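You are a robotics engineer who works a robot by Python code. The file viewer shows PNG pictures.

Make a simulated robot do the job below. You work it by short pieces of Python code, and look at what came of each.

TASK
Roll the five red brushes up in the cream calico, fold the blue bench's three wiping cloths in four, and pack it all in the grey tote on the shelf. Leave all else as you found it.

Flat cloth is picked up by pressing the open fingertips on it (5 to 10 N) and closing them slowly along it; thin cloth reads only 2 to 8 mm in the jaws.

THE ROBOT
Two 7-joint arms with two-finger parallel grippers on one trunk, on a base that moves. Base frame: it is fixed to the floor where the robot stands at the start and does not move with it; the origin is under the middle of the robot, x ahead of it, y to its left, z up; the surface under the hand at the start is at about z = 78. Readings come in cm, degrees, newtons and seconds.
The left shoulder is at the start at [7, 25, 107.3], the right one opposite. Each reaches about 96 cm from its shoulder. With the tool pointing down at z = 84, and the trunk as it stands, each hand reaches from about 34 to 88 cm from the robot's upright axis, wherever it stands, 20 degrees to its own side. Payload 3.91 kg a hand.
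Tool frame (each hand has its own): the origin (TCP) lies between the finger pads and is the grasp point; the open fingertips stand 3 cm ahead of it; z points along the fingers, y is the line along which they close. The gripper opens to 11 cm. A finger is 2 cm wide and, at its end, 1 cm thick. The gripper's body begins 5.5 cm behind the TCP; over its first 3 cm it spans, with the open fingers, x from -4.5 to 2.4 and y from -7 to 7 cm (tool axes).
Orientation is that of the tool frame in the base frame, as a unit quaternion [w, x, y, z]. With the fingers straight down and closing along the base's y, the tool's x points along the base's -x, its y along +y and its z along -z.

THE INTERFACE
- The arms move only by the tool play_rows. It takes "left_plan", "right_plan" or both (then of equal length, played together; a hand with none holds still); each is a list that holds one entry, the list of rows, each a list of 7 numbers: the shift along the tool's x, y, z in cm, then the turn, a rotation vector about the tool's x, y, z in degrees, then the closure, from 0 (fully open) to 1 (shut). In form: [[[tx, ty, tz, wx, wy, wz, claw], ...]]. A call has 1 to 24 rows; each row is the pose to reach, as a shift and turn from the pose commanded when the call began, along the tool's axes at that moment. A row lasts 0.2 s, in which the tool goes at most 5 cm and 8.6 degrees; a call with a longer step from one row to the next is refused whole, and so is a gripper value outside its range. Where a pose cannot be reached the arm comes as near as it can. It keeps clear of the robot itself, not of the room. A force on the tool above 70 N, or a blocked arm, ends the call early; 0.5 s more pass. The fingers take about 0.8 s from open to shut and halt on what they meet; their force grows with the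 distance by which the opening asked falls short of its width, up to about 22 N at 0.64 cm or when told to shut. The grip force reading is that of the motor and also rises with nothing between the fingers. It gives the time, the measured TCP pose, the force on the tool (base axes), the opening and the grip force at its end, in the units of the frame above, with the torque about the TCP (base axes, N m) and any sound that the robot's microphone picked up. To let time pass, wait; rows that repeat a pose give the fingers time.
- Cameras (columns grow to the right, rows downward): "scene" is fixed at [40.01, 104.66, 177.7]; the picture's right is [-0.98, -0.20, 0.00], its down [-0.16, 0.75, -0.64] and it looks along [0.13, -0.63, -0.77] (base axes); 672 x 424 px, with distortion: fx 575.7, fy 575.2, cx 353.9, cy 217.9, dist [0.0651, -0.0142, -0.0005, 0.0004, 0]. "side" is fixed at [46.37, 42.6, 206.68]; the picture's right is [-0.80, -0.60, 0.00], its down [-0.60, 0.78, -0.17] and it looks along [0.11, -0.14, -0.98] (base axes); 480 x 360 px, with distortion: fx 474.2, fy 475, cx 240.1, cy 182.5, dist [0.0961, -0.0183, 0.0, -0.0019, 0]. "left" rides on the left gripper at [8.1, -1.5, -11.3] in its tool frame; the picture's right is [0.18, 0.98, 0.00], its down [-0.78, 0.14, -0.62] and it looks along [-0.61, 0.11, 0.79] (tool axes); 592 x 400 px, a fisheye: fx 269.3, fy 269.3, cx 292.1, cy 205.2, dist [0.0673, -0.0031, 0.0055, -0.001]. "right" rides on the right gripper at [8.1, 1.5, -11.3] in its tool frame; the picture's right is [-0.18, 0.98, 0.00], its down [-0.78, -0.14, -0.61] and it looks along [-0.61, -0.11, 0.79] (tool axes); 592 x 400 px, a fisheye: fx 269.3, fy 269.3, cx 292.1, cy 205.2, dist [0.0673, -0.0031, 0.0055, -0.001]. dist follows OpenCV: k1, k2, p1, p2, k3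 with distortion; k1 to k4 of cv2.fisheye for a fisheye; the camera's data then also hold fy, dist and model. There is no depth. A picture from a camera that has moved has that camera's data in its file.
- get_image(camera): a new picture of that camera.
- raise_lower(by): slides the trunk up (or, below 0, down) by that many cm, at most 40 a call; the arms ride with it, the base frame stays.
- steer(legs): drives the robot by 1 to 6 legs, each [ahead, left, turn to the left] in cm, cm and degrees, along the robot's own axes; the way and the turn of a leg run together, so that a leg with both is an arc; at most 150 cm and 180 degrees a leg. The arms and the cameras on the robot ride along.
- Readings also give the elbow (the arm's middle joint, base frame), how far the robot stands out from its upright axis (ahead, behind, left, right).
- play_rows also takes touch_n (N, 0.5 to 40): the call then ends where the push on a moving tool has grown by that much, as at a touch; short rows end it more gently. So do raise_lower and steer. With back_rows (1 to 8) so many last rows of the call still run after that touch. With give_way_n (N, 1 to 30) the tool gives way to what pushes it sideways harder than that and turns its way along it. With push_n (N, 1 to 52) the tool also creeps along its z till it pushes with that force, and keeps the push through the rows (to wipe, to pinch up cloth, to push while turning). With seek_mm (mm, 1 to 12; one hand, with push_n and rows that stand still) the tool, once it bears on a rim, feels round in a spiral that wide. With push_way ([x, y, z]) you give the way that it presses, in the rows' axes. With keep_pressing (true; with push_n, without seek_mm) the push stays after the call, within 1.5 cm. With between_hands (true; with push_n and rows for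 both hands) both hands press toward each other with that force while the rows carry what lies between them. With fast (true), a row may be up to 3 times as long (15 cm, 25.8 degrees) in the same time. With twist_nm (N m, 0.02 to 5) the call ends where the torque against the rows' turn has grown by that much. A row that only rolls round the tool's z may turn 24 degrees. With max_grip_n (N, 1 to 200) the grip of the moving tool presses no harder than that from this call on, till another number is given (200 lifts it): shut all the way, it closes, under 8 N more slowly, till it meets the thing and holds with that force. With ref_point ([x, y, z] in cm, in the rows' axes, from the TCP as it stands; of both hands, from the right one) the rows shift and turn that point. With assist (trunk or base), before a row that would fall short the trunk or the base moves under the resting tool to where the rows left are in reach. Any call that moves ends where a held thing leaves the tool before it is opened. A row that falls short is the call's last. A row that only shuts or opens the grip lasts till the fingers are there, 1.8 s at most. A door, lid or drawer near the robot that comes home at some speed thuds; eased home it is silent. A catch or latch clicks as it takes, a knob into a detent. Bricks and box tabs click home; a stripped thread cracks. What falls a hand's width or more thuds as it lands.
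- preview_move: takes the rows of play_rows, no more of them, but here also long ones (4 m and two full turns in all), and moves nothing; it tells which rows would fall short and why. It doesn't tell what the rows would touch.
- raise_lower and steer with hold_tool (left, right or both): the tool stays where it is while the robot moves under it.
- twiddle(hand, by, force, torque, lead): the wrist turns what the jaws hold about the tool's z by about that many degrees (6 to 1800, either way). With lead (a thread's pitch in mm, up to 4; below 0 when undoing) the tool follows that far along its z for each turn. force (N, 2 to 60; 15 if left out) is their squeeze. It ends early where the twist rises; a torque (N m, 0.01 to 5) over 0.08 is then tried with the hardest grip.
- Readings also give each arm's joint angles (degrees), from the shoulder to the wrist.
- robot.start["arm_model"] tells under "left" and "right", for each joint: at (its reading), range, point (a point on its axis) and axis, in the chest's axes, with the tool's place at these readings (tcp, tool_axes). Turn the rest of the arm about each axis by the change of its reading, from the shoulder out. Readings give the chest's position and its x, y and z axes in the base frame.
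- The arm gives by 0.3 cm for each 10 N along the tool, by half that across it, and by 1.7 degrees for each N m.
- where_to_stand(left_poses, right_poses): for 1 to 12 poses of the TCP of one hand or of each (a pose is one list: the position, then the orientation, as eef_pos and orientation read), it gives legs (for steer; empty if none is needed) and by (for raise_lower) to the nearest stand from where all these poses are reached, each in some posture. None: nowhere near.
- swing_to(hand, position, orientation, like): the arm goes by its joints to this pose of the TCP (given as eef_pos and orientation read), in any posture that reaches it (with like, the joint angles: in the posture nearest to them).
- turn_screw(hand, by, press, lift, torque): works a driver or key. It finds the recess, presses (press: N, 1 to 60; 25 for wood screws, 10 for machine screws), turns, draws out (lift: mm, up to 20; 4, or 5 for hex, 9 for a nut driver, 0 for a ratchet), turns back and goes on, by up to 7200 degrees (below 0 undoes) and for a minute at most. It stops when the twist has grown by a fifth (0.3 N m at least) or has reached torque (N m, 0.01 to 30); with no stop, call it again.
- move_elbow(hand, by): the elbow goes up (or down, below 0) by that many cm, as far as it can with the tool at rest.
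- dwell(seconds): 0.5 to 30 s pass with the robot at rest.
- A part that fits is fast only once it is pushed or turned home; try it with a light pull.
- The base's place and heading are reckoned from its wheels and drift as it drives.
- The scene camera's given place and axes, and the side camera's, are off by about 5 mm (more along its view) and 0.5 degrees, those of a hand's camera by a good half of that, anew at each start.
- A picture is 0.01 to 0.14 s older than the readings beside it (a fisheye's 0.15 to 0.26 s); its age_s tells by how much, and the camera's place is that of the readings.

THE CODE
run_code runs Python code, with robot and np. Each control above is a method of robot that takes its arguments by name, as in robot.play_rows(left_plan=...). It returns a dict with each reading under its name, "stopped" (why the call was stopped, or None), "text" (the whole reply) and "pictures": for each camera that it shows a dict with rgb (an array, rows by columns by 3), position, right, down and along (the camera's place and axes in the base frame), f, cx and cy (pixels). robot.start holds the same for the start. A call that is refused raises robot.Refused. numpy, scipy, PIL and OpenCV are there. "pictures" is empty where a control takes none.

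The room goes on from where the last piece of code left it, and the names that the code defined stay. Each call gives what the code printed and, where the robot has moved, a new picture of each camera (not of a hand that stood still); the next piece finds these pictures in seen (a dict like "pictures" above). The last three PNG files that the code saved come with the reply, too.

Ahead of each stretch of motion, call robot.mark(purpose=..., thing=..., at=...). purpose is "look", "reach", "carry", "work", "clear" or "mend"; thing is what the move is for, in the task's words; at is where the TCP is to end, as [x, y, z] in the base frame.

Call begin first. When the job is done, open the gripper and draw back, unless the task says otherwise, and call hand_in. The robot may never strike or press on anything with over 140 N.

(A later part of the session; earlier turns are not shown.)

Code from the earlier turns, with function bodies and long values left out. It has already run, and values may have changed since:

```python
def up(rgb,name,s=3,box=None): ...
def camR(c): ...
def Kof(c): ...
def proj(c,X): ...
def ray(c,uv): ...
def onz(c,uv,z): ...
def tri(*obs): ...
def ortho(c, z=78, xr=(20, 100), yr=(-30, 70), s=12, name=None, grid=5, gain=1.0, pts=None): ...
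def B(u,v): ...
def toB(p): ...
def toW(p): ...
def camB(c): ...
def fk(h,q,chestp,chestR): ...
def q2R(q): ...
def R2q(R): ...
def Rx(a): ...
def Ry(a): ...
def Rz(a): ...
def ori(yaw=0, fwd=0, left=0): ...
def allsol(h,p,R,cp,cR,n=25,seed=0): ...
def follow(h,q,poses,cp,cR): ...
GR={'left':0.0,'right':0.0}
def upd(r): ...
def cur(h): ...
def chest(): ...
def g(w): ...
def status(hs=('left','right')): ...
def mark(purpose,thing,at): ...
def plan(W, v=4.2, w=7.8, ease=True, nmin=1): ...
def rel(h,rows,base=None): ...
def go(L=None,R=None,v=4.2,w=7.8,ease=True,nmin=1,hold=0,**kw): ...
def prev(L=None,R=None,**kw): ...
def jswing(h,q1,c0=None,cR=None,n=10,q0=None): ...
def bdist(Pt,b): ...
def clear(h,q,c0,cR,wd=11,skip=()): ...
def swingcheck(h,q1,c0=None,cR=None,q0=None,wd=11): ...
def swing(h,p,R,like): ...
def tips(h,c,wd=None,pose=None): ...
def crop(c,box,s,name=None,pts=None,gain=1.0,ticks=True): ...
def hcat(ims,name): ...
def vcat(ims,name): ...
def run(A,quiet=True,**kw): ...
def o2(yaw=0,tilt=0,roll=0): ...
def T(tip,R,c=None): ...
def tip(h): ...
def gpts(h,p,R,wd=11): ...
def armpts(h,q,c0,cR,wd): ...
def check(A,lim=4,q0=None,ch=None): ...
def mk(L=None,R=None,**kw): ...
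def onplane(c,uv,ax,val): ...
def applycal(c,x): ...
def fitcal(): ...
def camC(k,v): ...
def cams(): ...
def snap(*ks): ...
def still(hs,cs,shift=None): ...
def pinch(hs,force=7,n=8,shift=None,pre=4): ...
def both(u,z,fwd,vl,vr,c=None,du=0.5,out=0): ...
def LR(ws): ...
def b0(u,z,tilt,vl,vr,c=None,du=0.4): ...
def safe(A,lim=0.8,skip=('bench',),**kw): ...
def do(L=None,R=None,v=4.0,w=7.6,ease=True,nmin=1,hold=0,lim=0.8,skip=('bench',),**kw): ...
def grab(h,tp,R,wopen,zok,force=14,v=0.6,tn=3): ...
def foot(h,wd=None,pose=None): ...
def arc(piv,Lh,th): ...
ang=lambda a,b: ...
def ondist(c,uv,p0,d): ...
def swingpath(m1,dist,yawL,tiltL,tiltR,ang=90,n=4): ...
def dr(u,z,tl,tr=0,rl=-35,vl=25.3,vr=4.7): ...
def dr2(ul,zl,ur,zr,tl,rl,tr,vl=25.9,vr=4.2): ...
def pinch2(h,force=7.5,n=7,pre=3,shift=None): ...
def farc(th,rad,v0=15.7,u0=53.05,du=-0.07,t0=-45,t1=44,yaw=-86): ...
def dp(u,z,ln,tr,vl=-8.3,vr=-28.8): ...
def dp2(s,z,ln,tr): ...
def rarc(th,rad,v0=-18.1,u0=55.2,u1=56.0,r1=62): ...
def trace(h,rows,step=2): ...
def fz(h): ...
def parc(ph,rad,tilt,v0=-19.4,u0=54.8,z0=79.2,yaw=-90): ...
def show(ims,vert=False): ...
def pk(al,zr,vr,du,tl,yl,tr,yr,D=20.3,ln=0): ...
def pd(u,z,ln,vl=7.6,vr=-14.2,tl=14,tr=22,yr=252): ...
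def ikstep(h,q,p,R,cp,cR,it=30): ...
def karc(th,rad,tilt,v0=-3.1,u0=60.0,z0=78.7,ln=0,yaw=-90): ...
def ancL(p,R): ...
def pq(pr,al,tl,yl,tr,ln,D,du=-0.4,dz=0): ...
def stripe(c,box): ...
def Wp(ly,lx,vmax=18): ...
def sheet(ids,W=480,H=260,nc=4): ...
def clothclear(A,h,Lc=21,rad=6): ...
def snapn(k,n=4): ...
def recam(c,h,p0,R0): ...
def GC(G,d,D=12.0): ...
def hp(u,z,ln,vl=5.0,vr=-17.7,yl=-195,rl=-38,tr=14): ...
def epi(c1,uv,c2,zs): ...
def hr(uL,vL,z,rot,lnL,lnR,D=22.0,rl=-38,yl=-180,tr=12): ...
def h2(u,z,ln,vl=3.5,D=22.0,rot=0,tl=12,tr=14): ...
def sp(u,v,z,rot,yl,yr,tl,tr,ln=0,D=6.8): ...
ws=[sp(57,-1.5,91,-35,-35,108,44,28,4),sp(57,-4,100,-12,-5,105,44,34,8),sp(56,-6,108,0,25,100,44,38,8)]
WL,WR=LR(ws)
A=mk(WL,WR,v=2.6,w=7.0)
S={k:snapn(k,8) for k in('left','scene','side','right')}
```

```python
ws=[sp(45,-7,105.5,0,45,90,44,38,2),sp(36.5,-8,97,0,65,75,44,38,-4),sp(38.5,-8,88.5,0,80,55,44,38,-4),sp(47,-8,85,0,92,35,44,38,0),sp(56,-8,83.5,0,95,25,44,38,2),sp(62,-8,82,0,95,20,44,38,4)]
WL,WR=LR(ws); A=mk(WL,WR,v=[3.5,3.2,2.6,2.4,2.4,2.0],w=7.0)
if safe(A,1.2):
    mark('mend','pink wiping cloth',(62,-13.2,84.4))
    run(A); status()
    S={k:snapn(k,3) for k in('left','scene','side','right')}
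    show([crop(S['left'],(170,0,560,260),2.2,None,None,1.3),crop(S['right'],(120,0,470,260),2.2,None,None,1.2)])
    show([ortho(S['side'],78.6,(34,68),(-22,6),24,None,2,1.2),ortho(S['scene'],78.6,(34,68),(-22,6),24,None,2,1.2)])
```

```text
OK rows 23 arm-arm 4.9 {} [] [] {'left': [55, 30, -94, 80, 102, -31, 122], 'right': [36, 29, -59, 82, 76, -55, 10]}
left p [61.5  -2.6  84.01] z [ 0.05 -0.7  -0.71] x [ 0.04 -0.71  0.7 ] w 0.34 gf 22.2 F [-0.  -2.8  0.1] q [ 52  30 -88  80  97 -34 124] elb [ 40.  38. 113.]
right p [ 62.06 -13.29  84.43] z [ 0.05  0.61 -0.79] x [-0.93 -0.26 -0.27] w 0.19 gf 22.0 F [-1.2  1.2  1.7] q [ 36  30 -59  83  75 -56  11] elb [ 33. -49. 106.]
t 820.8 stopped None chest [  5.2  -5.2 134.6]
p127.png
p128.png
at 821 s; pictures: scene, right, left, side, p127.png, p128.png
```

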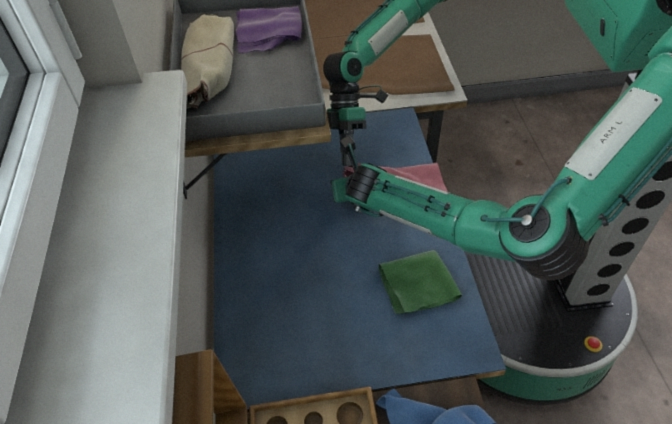

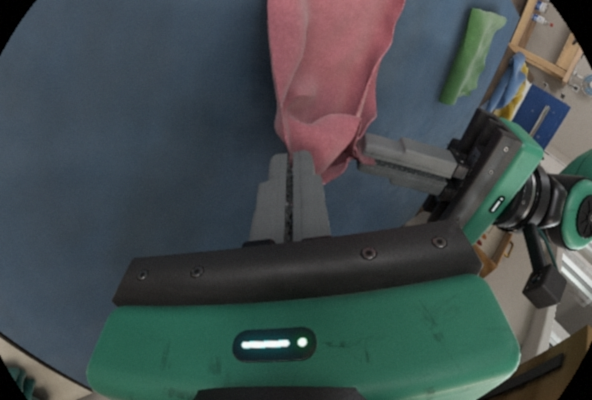

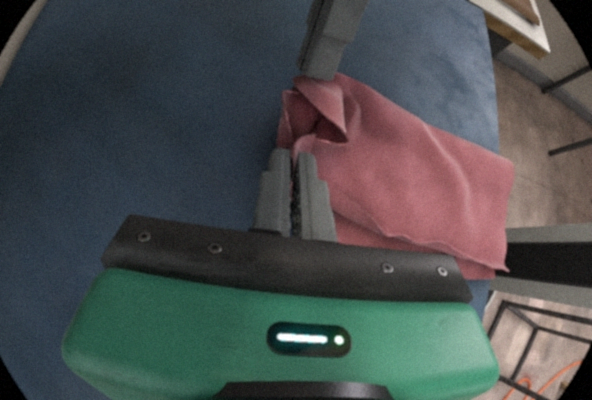

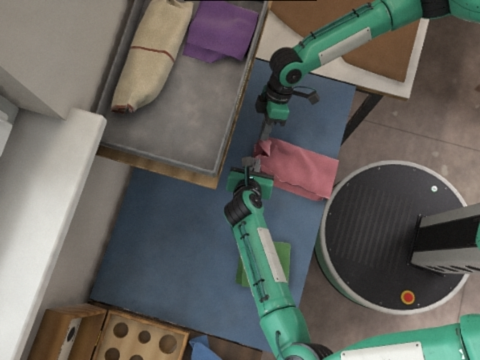

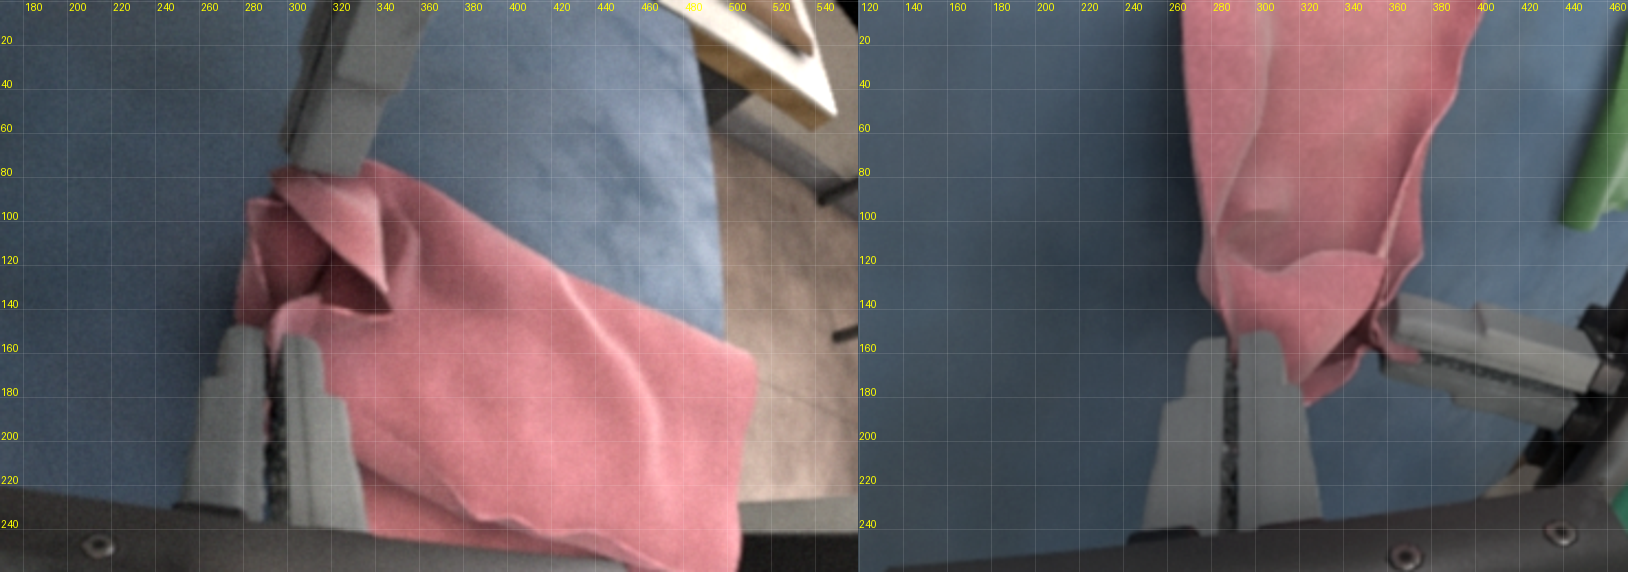

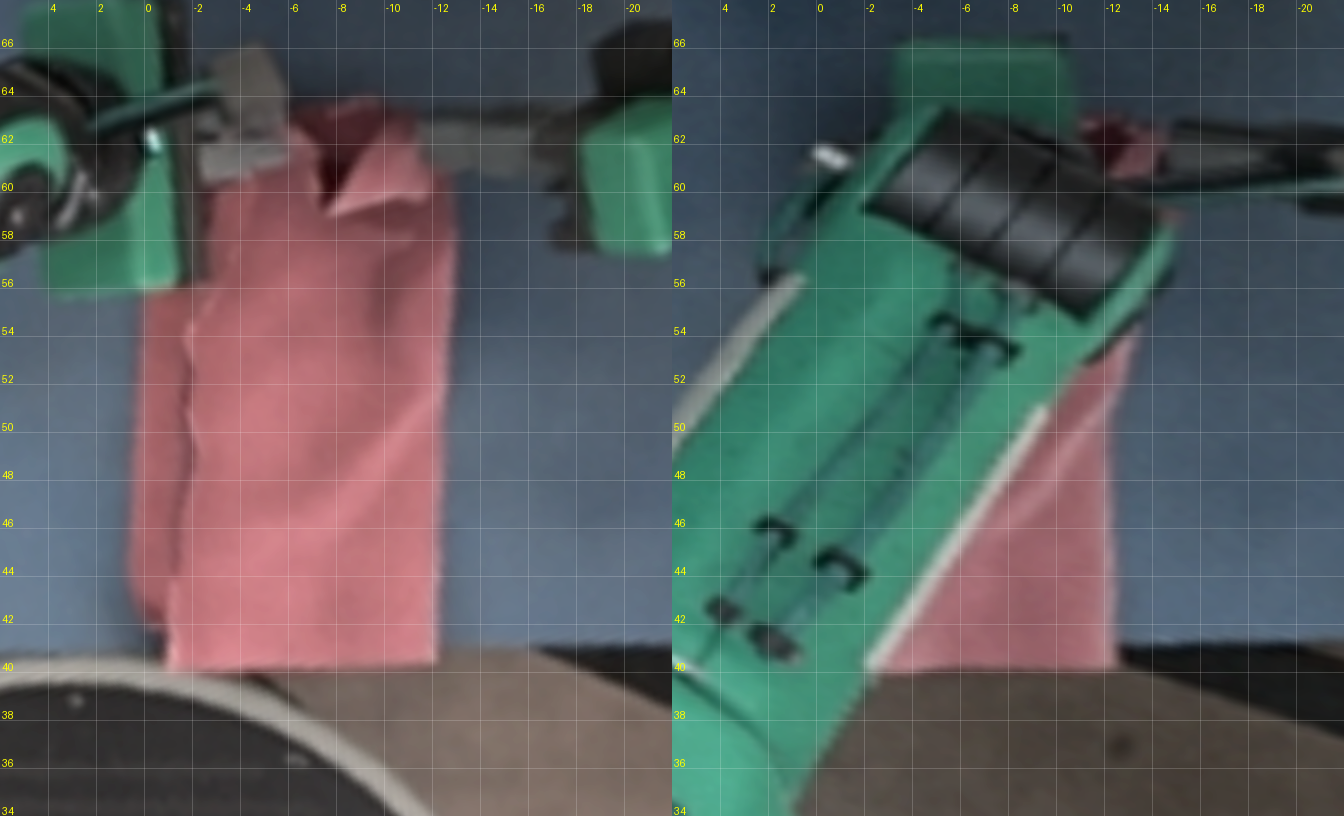

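```python
ws=[sp(59.3,-7.8,86.5,0,85,45,44,38,4),sp(52.5,-7.3,88.6,0,65,80,44,38,2),sp(46,-6.8,86.3,0,40,118,44,38,0),sp(42.7,-6.5,82.8,0,25,142,42,38,0),sp(42.0,-6.4,80.9,0,18,152,40,38,0)]
WL,WR=LR(ws); A=mk(WL,WR,v=2.0,w=7.6)
print([round(float(np.linalg.norm(a[0]+3*a[1][:,2]-b[0]-3*b[1][:,2])),1) for a,b in zip(A['left'],A['right'])])
if safe(A,1.0):
    mark('work','pink wiping cloth',(42.3,-11.6,83.3))
    run(A); status()
    S={k:snapn(k,3) for k in('left','scene','side','right')}
    show([crop(S['left'],(100,40,450,260),2.4,None,None,1.3),crop(S['right'],(120,0,470,260),2.2,None,None,1.2)])
    show([ortho(S['side'],79.2,(34,58),(-18,6),32,None,2,1.2),ortho(S['right'],79.2,(34,58),(-18,6),32,None,2,1.2)])
```

```text
[6.8, 6.8, 6.8, 6.8, 6.8, 6.8, 6.8, 6.8, 6.8, 6.8, 6.8, 6.8, 6.8, 6.8, 6.8, 6.8, 6.8, 6.8, 6.8]
OK rows 19 arm-arm 4.8 {} [] [] {'left': [51, 40, -105, 109, 55, -26, 93], 'right': [34, 43, -83, 109, 59, -40, -92]}
left p [41.78 -0.97 83.12] z [-0.   -0.64 -0.77] x [-0.95 -0.24  0.2 ] w 0.34 gf 22.2 F [-0.3 -0.2  0.1] q [  51   40 -106  109   54  -27   95] elb [ 36.  44. 114.]
right p [ 42.28 -11.61  83.3 ] z [-0.01  0.62 -0.79] x [ 0.88 -0.37 -0.29] w 0.19 gf 22.1 F [-0.8 -1.2  2. ] q [ 34  43 -83 110  60 -40 -92] elb [ 29. -56. 109.]
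t 825.7 stopped None chest [  5.1  -5.3 134.5]
p129.png
p130.png
at 826 s; pictures: scene, right, left, side, p129.png, p130.png
```

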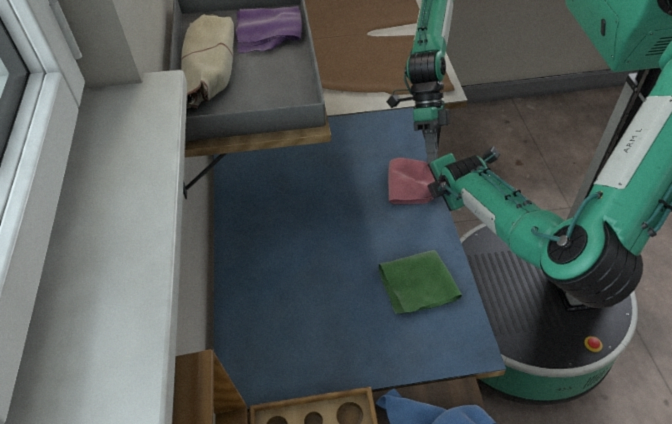

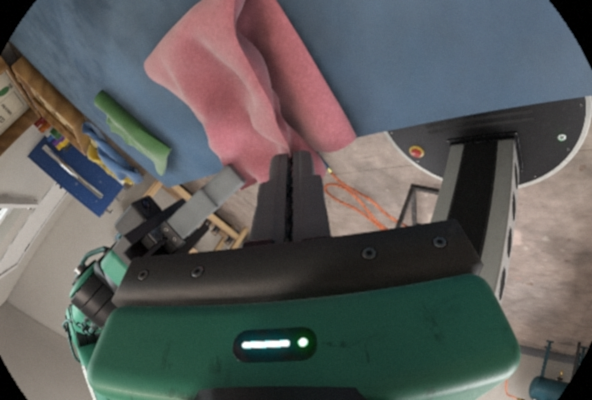

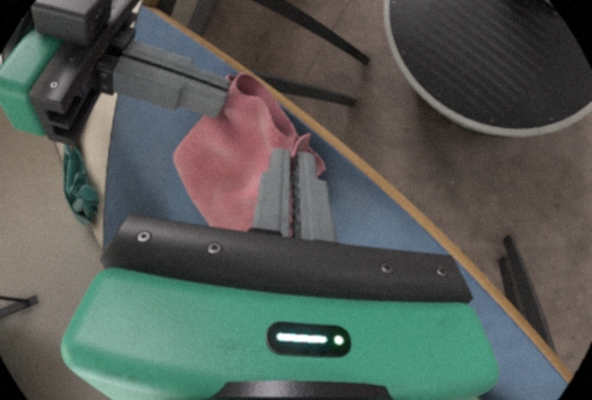

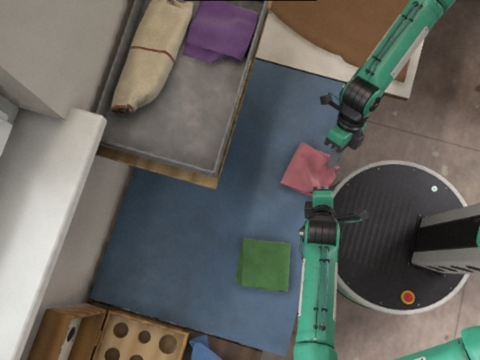

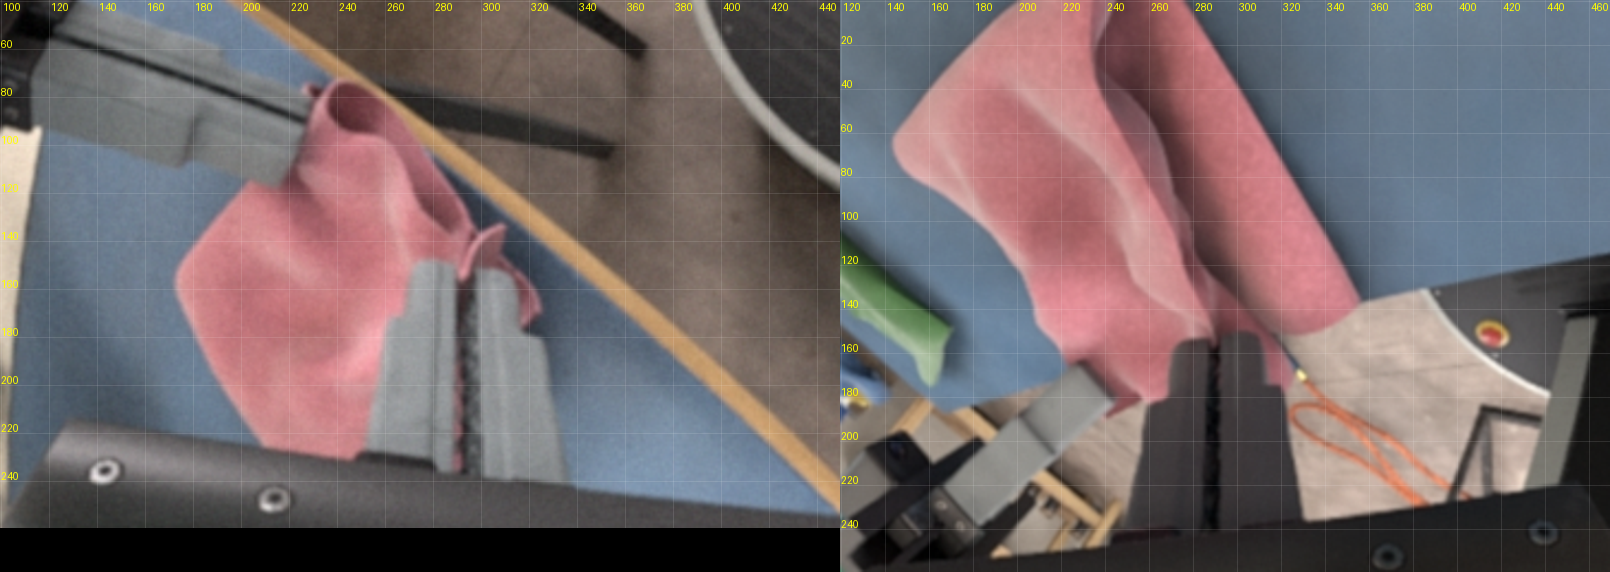

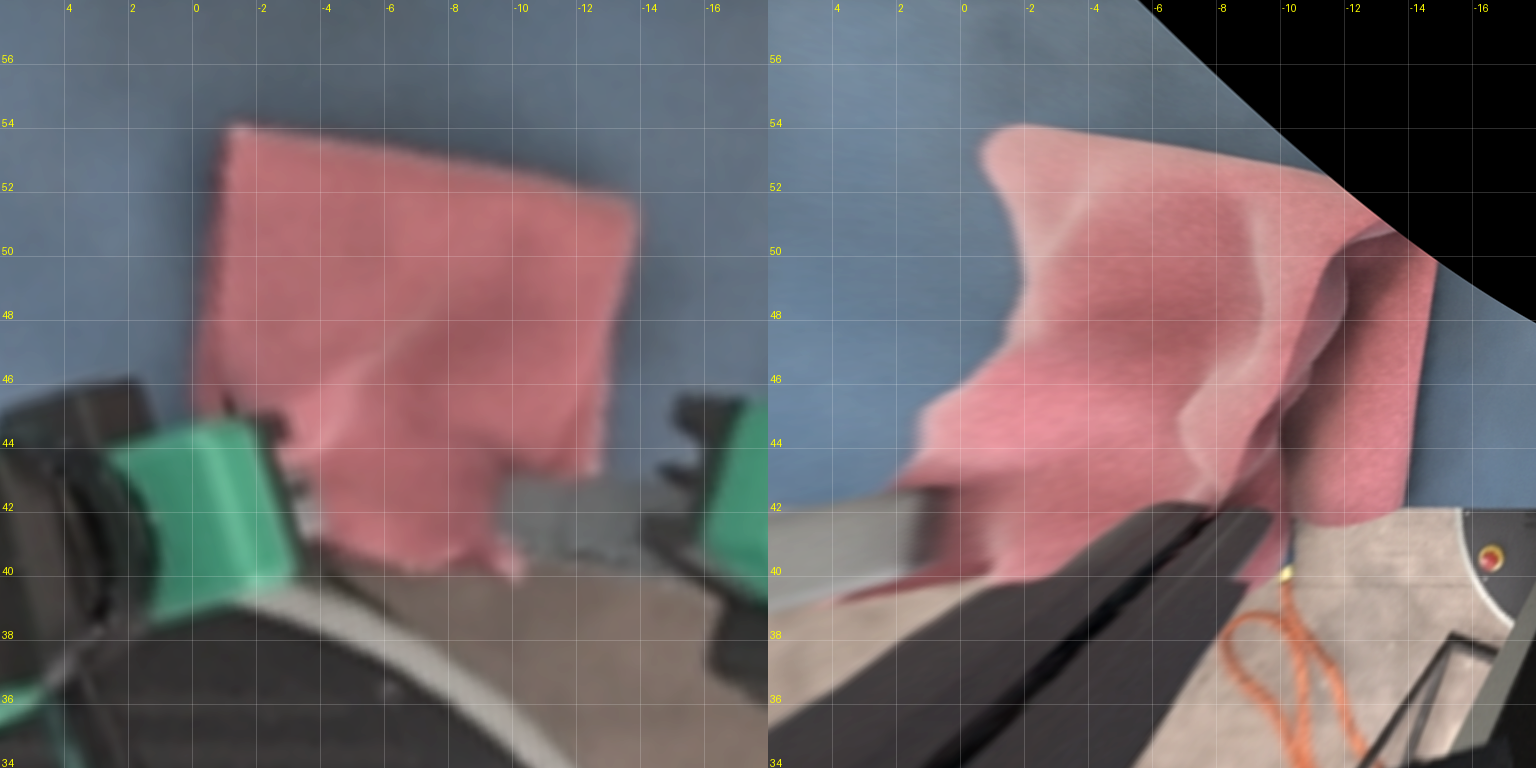

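```python
status()
S={k:snapn(k,6) for k in('left','scene','side','right')}
show([crop(S['left'],(160,55,340,240),4.5,None,None,1.3),crop(S['scene'],(378,145,450,215),11,None,None,1.3)])
show([ortho(S['side'],78.6,(36,58),(-17,4),34,None,1,1.2),ortho(S['right'],78.6,(36,58),(-17,4),34,None,1,1.2)])
```

```text
left p [41.78 -0.97 83.12] z [-0.   -0.64 -0.77] x [-0.95 -0.24  0.2 ] w 0.34 gf 22.2 F [-0.3 -0.2  0.1] q [  51   40 -106  109   54  -27   95] elb [ 36.  44. 114.]
right p [ 42.28 -11.61  83.3 ] z [-0.01  0.62 -0.79] x [ 0.88 -0.37 -0.29] w 0.19 gf 22.1 F [-0.8 -1.2  2. ] q [ 34  43 -83 110  60 -40 -92] elb [ 29. -56. 109.]
t 825.7 stopped None chest [  5.1  -5.3 134.5]
p131.png
p132.png
at 826 s; pictures: p131.png, p132.png
```

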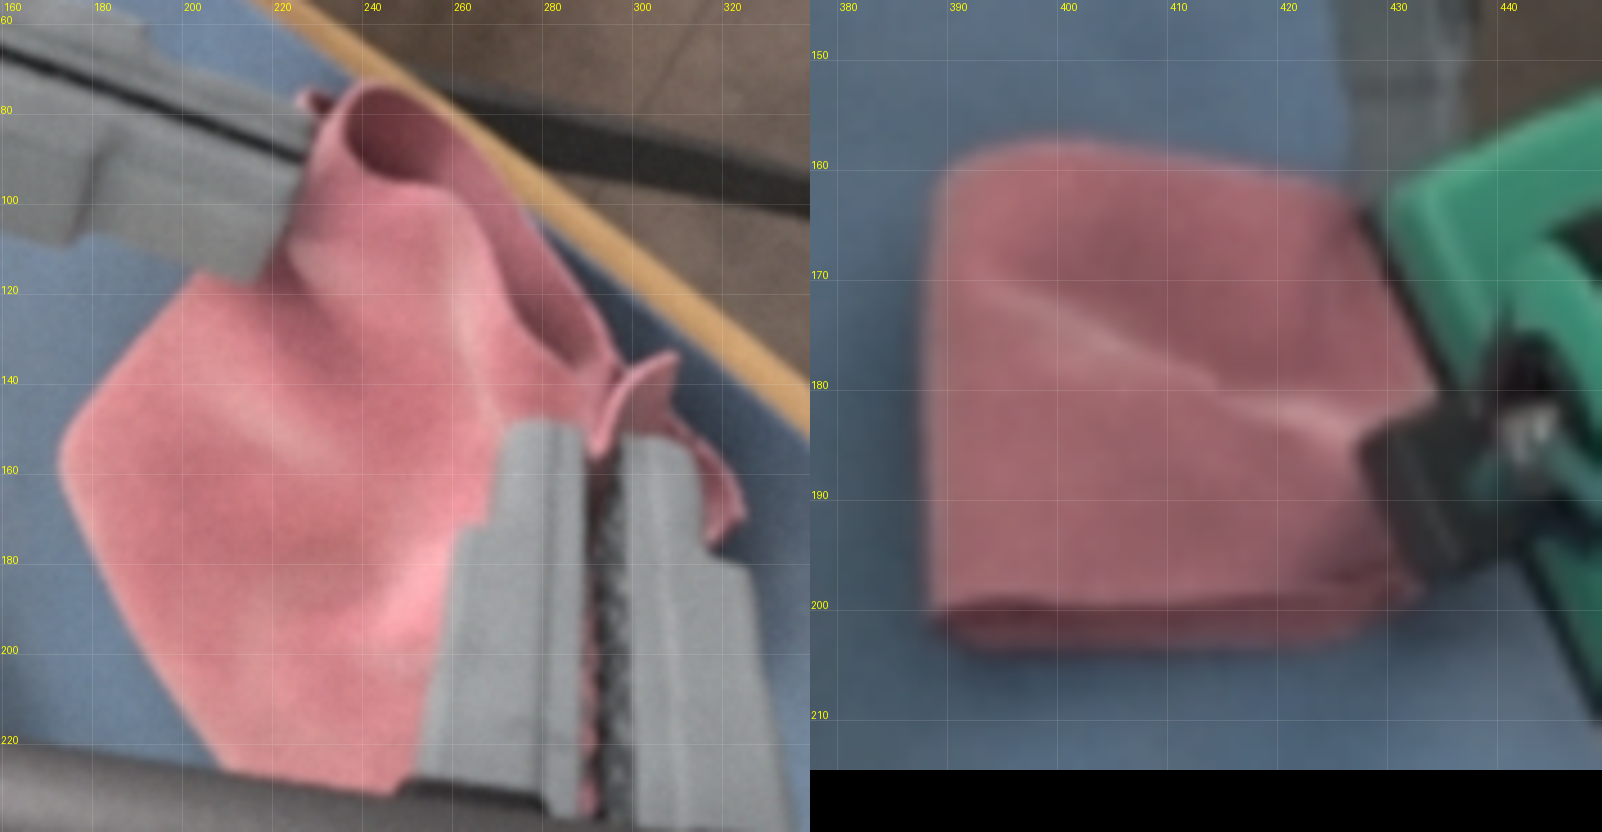

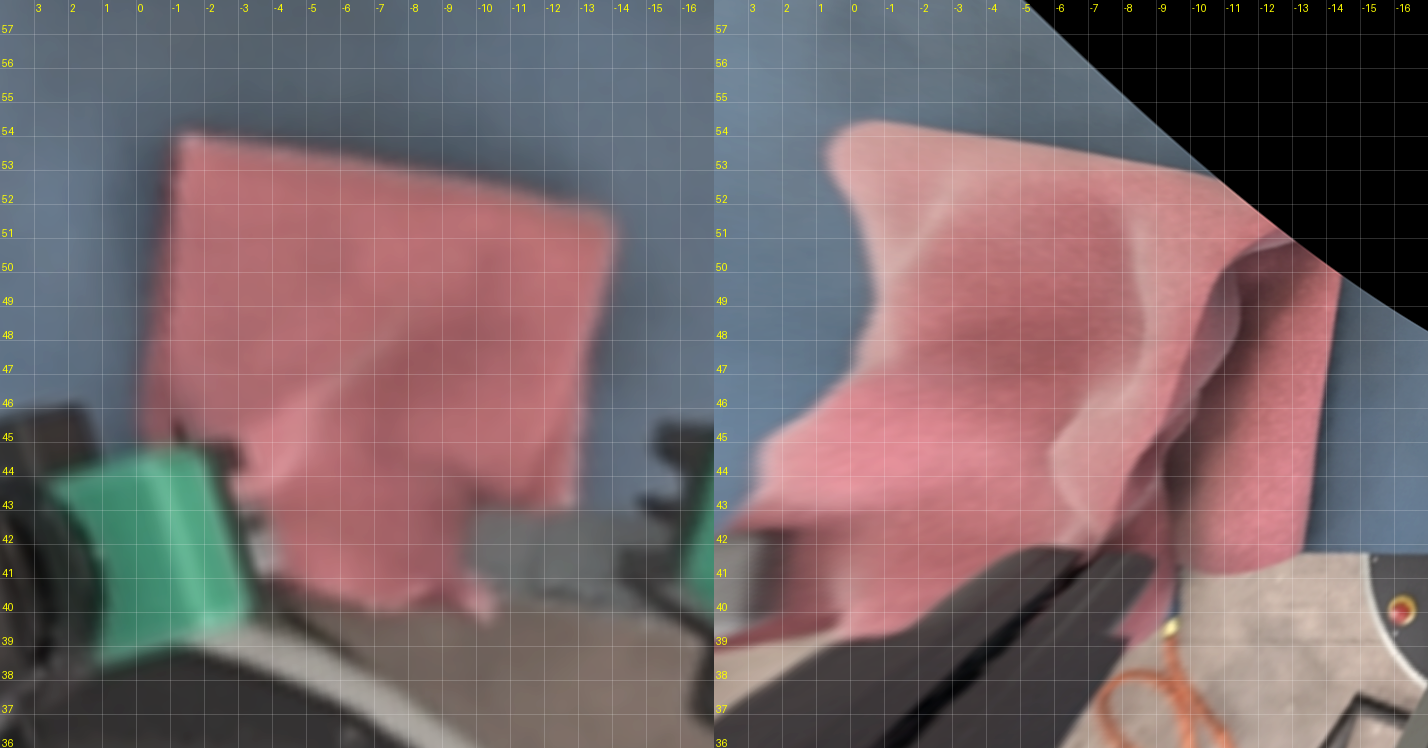

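```python
mark('work','pink wiping cloth',(43.1,-11.5,82.9))
WL,WR=LR([sp(42.8,-6.3,80.5,-6,14,150,40,38,0)])
do(WL,WR,v=1.0,lim=0.8)
mark('clear','pink wiping cloth',(46,-16,89))
A={}
for h in('left','right'):
    p,R=cur(h); A[h]=[(p,R,g(1.2)),(p,R,g(2.4)),(p,R,g(2.6))]
assert safe(A,0.5); run(A); status()
tl,tr=tip('left'),tip('right'); RL_,RR_=cur('left')[1],cur('right')[1]
WL=[T(tl+[0,1.6,2.2],RL_,g(2.8)),T((46,1,86.5),Rx(-28)@o2(-25,0),g(3.4))]
WR=[T(tr+[0,-1.6,2.2],RR_,g(2.8)),T((46,-14.5,86.5),Rx(26)@o2(118,0),g(3.4))]
do(WL,WR,v=2.2,w=7.6,lim=0.8); status()
S={k:snapn(k,4) for k in('left','scene','side','right')}
show([crop(S['left'],(120,20,420,250),3,None,None,1.3),crop(S['right'],(150,20,450,250),3,None,None,1.2)])
show([ortho(S['side'],79,(36,58),(-17,4),34,None,1,1.2),crop(S['scene'],(378,145,450,215),10.5,None,None,1.3)])
```

```text
OK rows 3 arm-arm 4.8 {} [] [] {'left': [54, 39, -108, 107, 58, -24, 89], 'right': [34, 42, -82, 108, 60, -40, -91]}
OK rows 3 arm-arm 3.1 {} [] [] {'left': [54, 39, -109, 107, 57, -23, 90], 'right': [34, 42, -82, 108, 60, -40, -91]}
left p [42.85 -0.86 82.69] z [ 0.   -0.64 -0.77] x [-0.97 -0.18  0.15] w 2.44 gf 0.1 F [ 0.2 -0.2 -0.3] q [  54   39 -108  107   56  -24   90] elb [ 37.  44. 115.]
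right p [ 42.7  -11.57  82.97] z [ 0.    0.62 -0.79] x [ 0.87 -0.39 -0.3 ] w 2.69 gf 0.0 F [-1.2 -0.9  1.9] q [ 34  43 -82 109  59 -40 -91] elb [ 29. -56. 109.]
t 833.0 stopped None chest [  5.1  -5.3 134.6]
OK rows 8 arm-arm 4.6 {} [] [] {'left': [74, 39, -120, 114, 61, -33, 60], 'right': [38, 45, -74, 115, 59, -61, -55]}
left p [46.01  2.32 89.16] z [-0.   -0.47 -0.88] x [-0.91  0.37 -0.2 ] w 3.21 gf 0.0 F [ 0.4 -0.5 -0.1] q [  74   38 -120  115   60  -34   62] elb [ 43.  43. 125.]
right p [ 45.95 -15.84  89.24] z [ 0.    0.44 -0.9 ] x [ 0.47 -0.79 -0.39] w 3.36 gf 0.1 F [-1.  -0.8  1.5] q [ 38  45 -74 116  59 -60 -54] elb [ 30. -57. 112.]
t 835.1 stopped None chest [  5.1  -5.2 134.5]
p133.png
p134.png
at 835 s; pictures: scene, right, left, side, p133.png, p134.png
```

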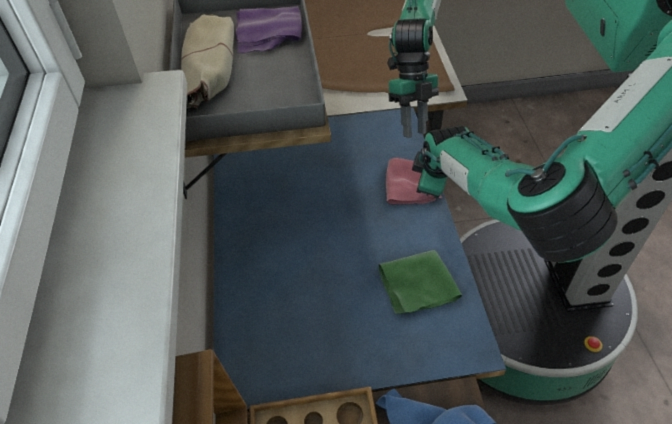

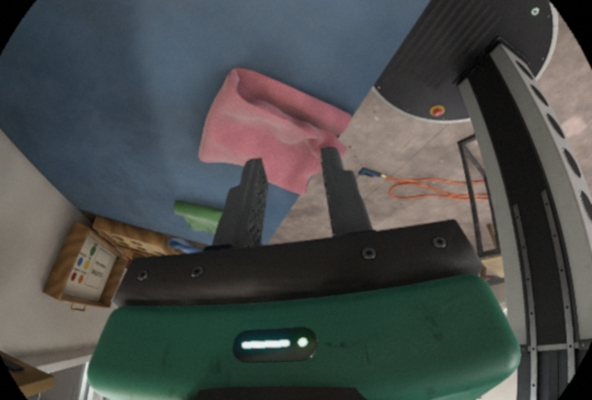

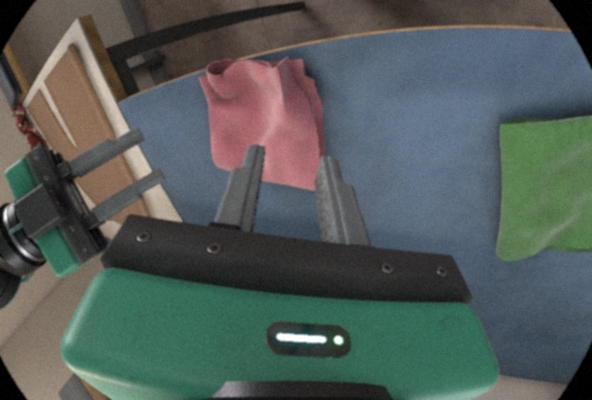

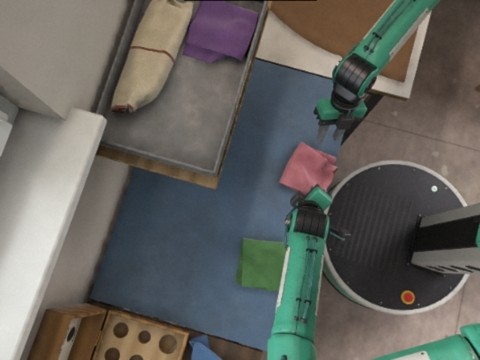

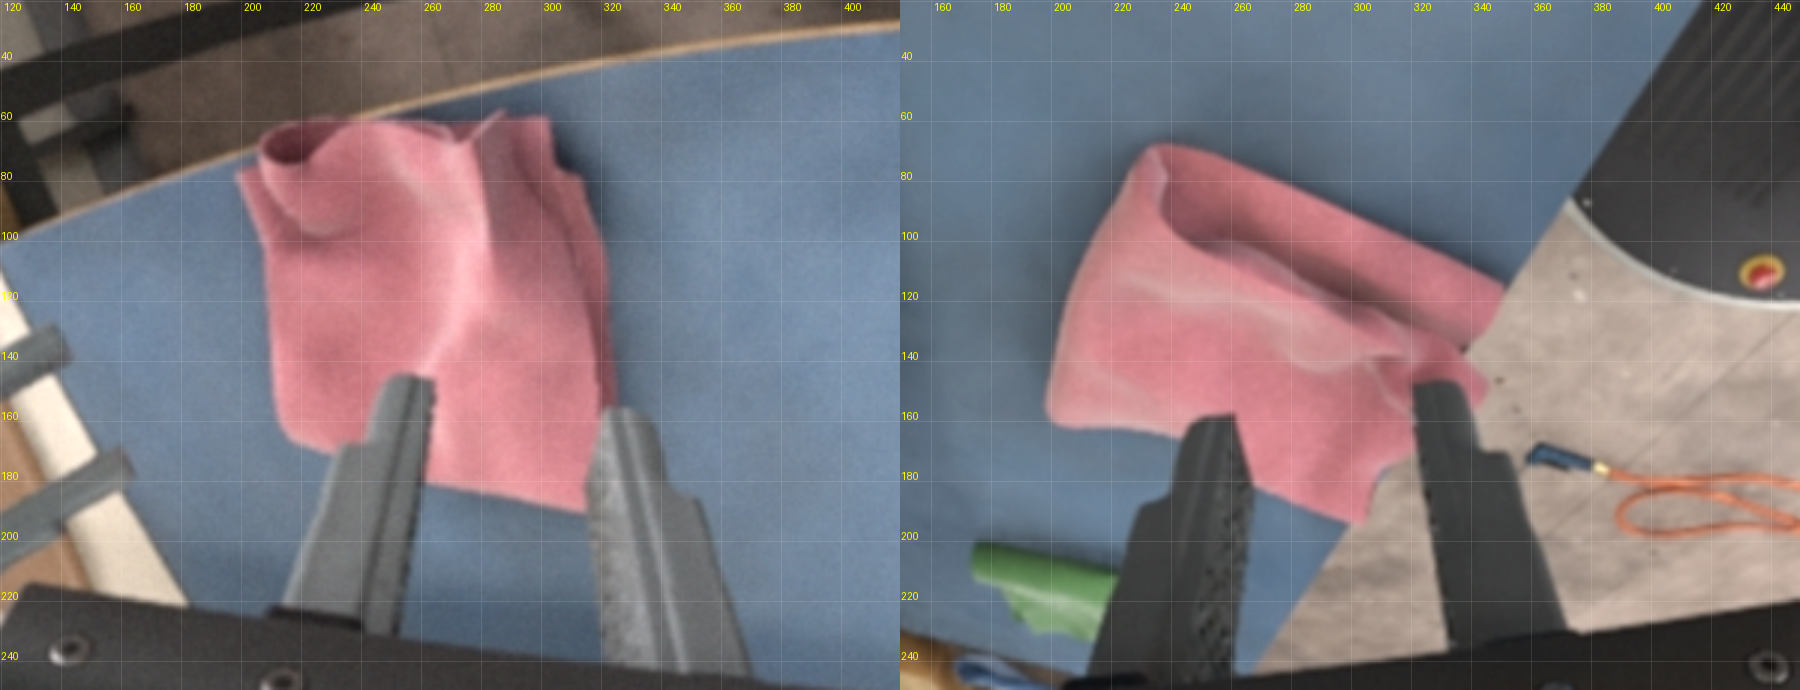

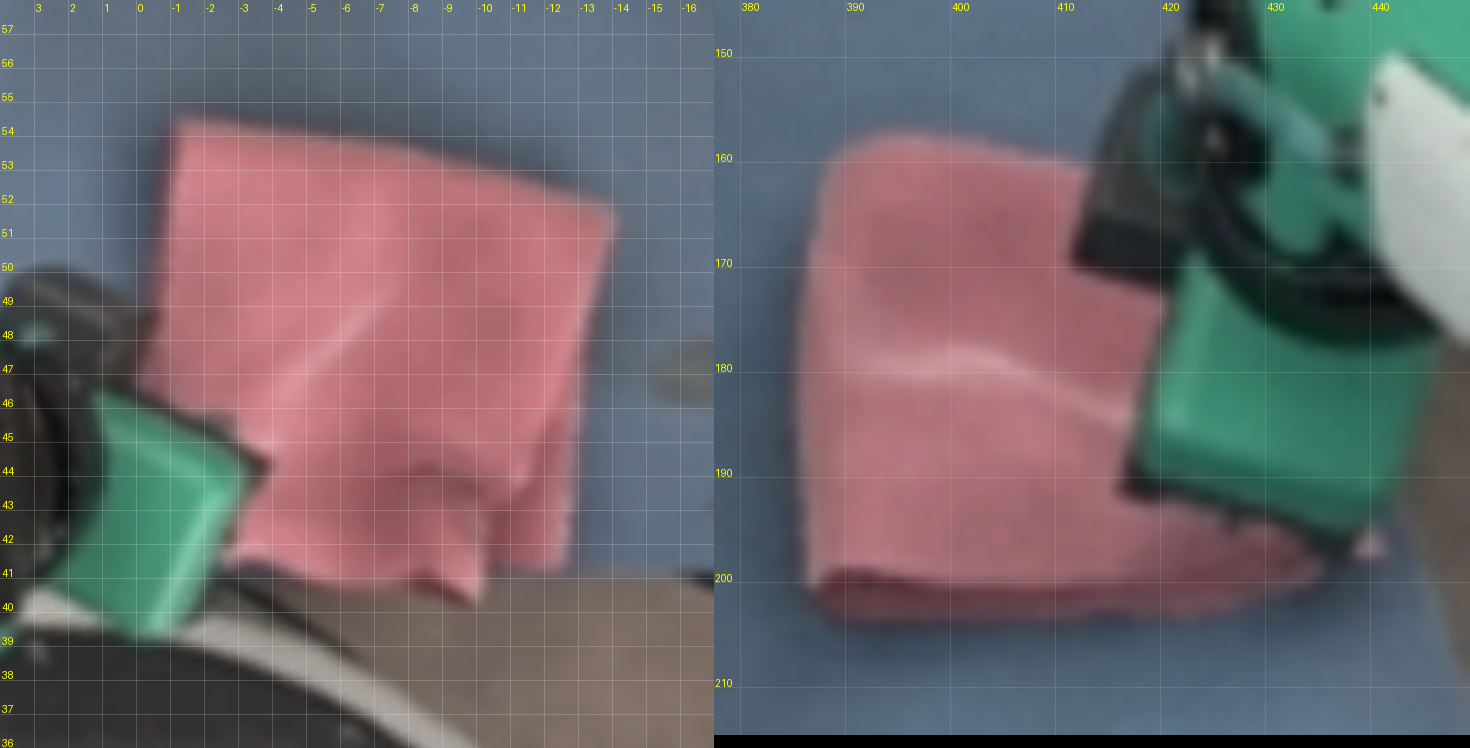

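```python
def ps(uL,vL,uR,vR,z,ln,c,rot=-11,tl=13,tr=13,dz=-0.2):
    M=Rz(rot)
    return T((uL,vL,z+dz),M@Ry(-ln)@o2(-90,tl),c),T((uR,vR,z),M@Ry(-ln)@o2(90,tr),c)
w1=(T((50,-1,85),Rx(-20)@o2(-70,0),g(3.6)),T((49.5,-13,85),Rx(18)@o2(92,0),g(3.6)))
WL,WR=LR([w1,ps(52.2,-3.3,51.2,-11.8,81.6,-4,g(3.6))])
mark('reach','folded pink wiping cloth',(51.3,-12.5,84.5))
do(WL,WR,v=2.5,w=7.6,lim=0.8); status()
S={k:snapn(k,3) for k in('left','right')}
show([ortho(S['left'],79,(44,59),(-16,3),40,None,1,1.3),ortho(S['right'],79.2,(44,59),(-17,2),40,None,1,1.2)])
show([crop(S['left'],(130,60,380,250),3.5,None,None,1.3),crop(S['right'],(210,60,460,250),3.5,None,None,1.2)])
```

```text
OK rows 12 arm-arm 4.2 {} [] [] {'left': [83, 14, -133, 92, 91, -35, -24], 'right': [38, 30, -72, 100, 53, -75, -17]}
left p [52.44 -2.67 84.29] z [-0.11 -0.21 -0.97] x [ 0.17  0.96 -0.23] w 3.53 gf 0.1 F [ 0.  -0.5  0.1] q [  78   18 -125   93   84  -42  -24] elb [ 49.  30. 126.]
right p [ 51.25 -12.52  84.4 ] z [-0.03  0.23 -0.97] x [-0.2  -0.95 -0.22] w 3.67 gf 0.0 F [-0.4 -0.7  0.8] q [ 38  31 -72 100  53 -75 -16] elb [ 34. -49. 107.]
t 838.1 stopped None chest [  5.2  -5.2 134.5]
p135.png
p136.png
at 838 s; pictures: scene, right, left, side, p135.png, p136.png
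```

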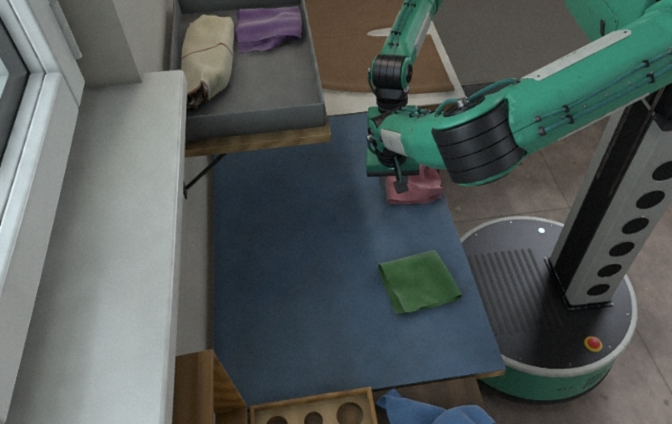

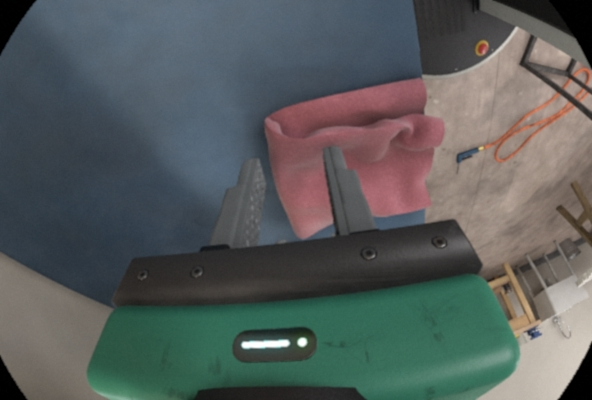

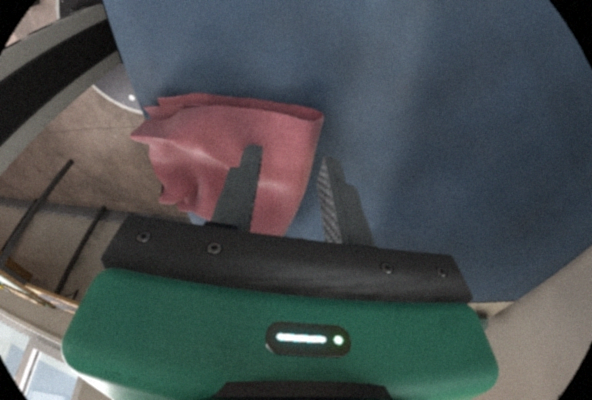

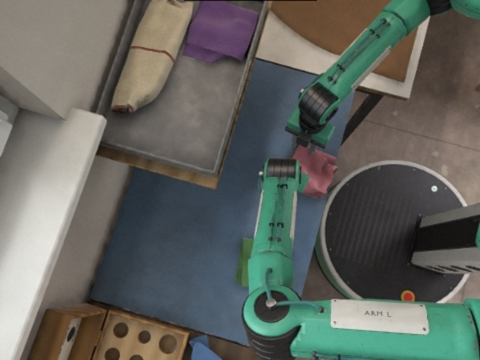

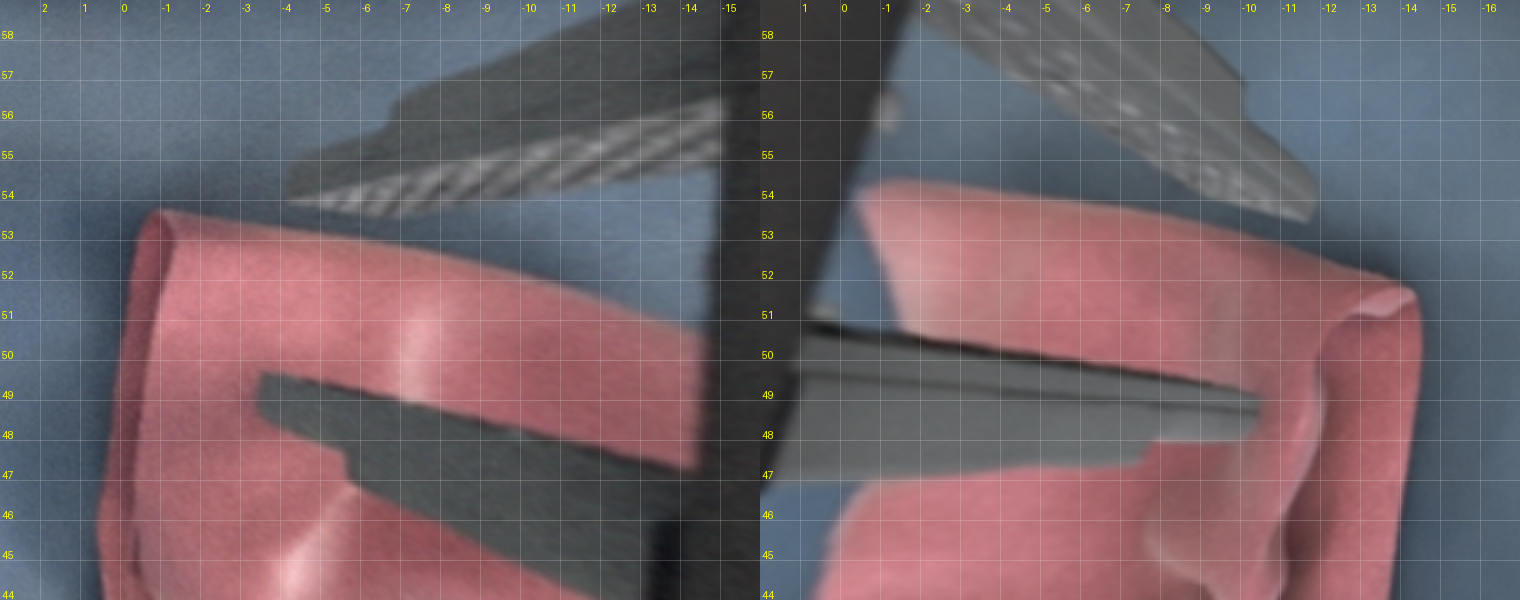

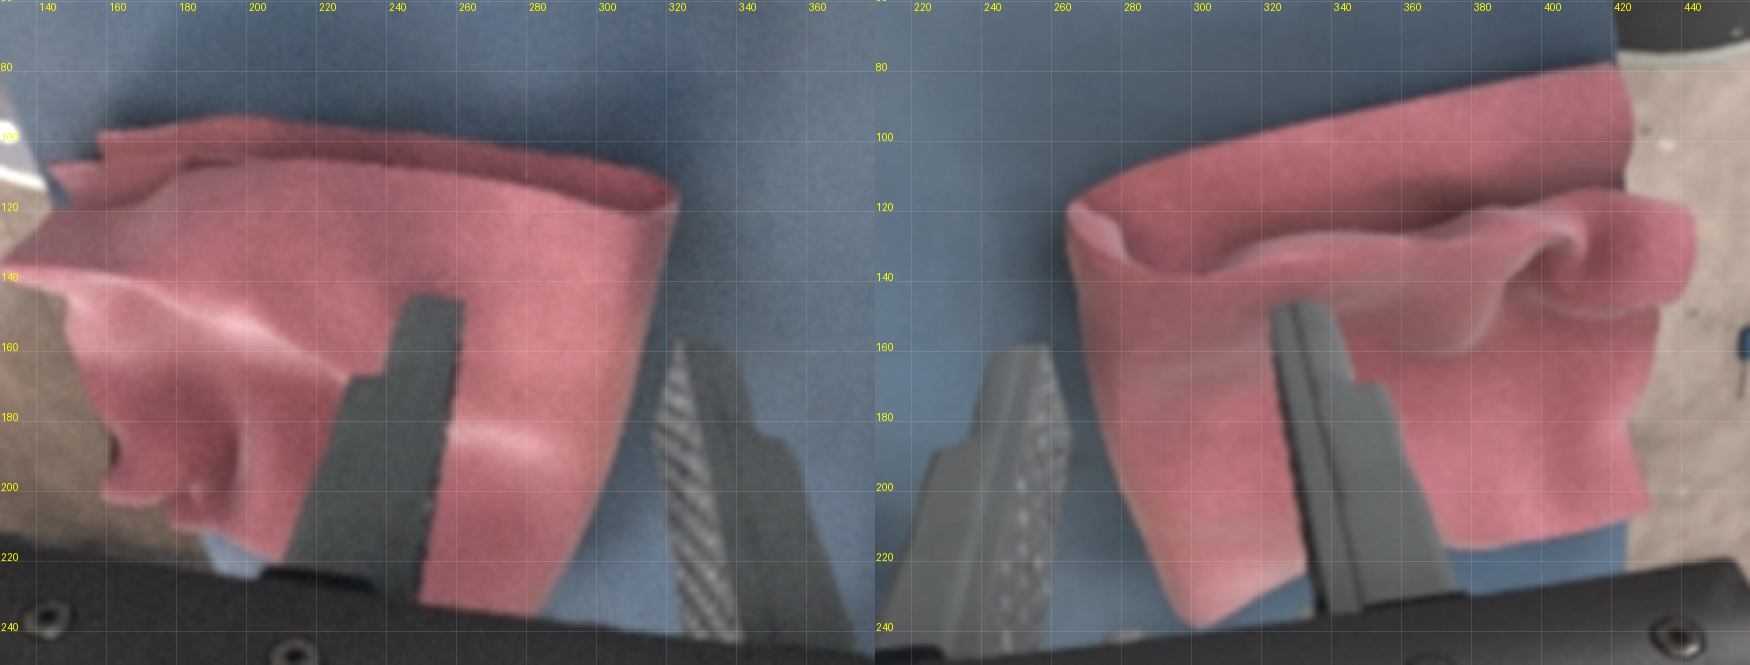

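```python
mark('reach','folded pink wiping cloth',(50.3,-12.3,81.4))
WL,WR=LR([ps(52.2,-3.4,51.25,-11.8,79.0,-4,g(3.6),tl=12,tr=12,dz=-0.2)])
do(WL,WR,v=1.3,lim=0.8); status()
sh=(-1.0,0.2,0); hs=['left','right']
cs={h:[(GR[h],0)]*4+[(GR[h]+(1-GR[h])*k/5,k/5) for k in range(1,6)]+[(1.0,1)] for h in hs}
run(still(hs,cs,{h:sh for h in hs}),push_n=6.5,max_grip_n=200); status()
S={k:snapn(k,3) for k in('left','right')}
show([crop(S['left'],(130,80,380,250),3.5,None,None,1.3),crop(S['right'],(210,80,460,250),3.5,None,None,1.2)])
```

```text
OK rows 3 arm-arm 3.7 {} [] [] {'left': [76, 16, -125, 89, 84, -42, -25], 'right': [37, 29, -73, 96, 51, -73, -18]}
left p [52.57 -2.8  81.75] z [-0.11 -0.19 -0.98] x [ 0.17  0.96 -0.21] w 3.53 gf 0.2 F [ 0.4 -0.3  0.5] q [  76   16 -125   89   84  -42  -24] elb [ 49.  29. 124.]
right p [ 51.39 -12.48  81.98] z [-0.02  0.22 -0.98] x [-0.2  -0.96 -0.21] w 3.67 gf 0.1 F [-0.5 -0.4  0.9] q [ 37  30 -72  97  51 -73 -17] elb [ 33. -48. 106.]
t 839.1 stopped None chest [  5.2  -5.3 134.5]
left p [51.6  -2.8  81.33] z [-0.1  -0.19 -0.98] x [ 0.17  0.96 -0.21] w 0.71 gf 8.0 F [ 2.  -1.4  7.5] q [  75   16 -126   91   81  -42  -22] elb [ 49.  29. 123.]
right p [ 50.38 -12.08  81.4 ] z [-0.02  0.22 -0.97] x [-0.2  -0.96 -0.21] w 0.71 gf 4.5 F [ 1.2 -0.4  5.9] q [ 36  29 -73  98  50 -73 -17] elb [ 33. -48. 106.]
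t 841.4 stopped None chest [  5.1  -5.3 134.5]
p137.png
at 841 s; pictures: scene, right, left, side, p137.png
```

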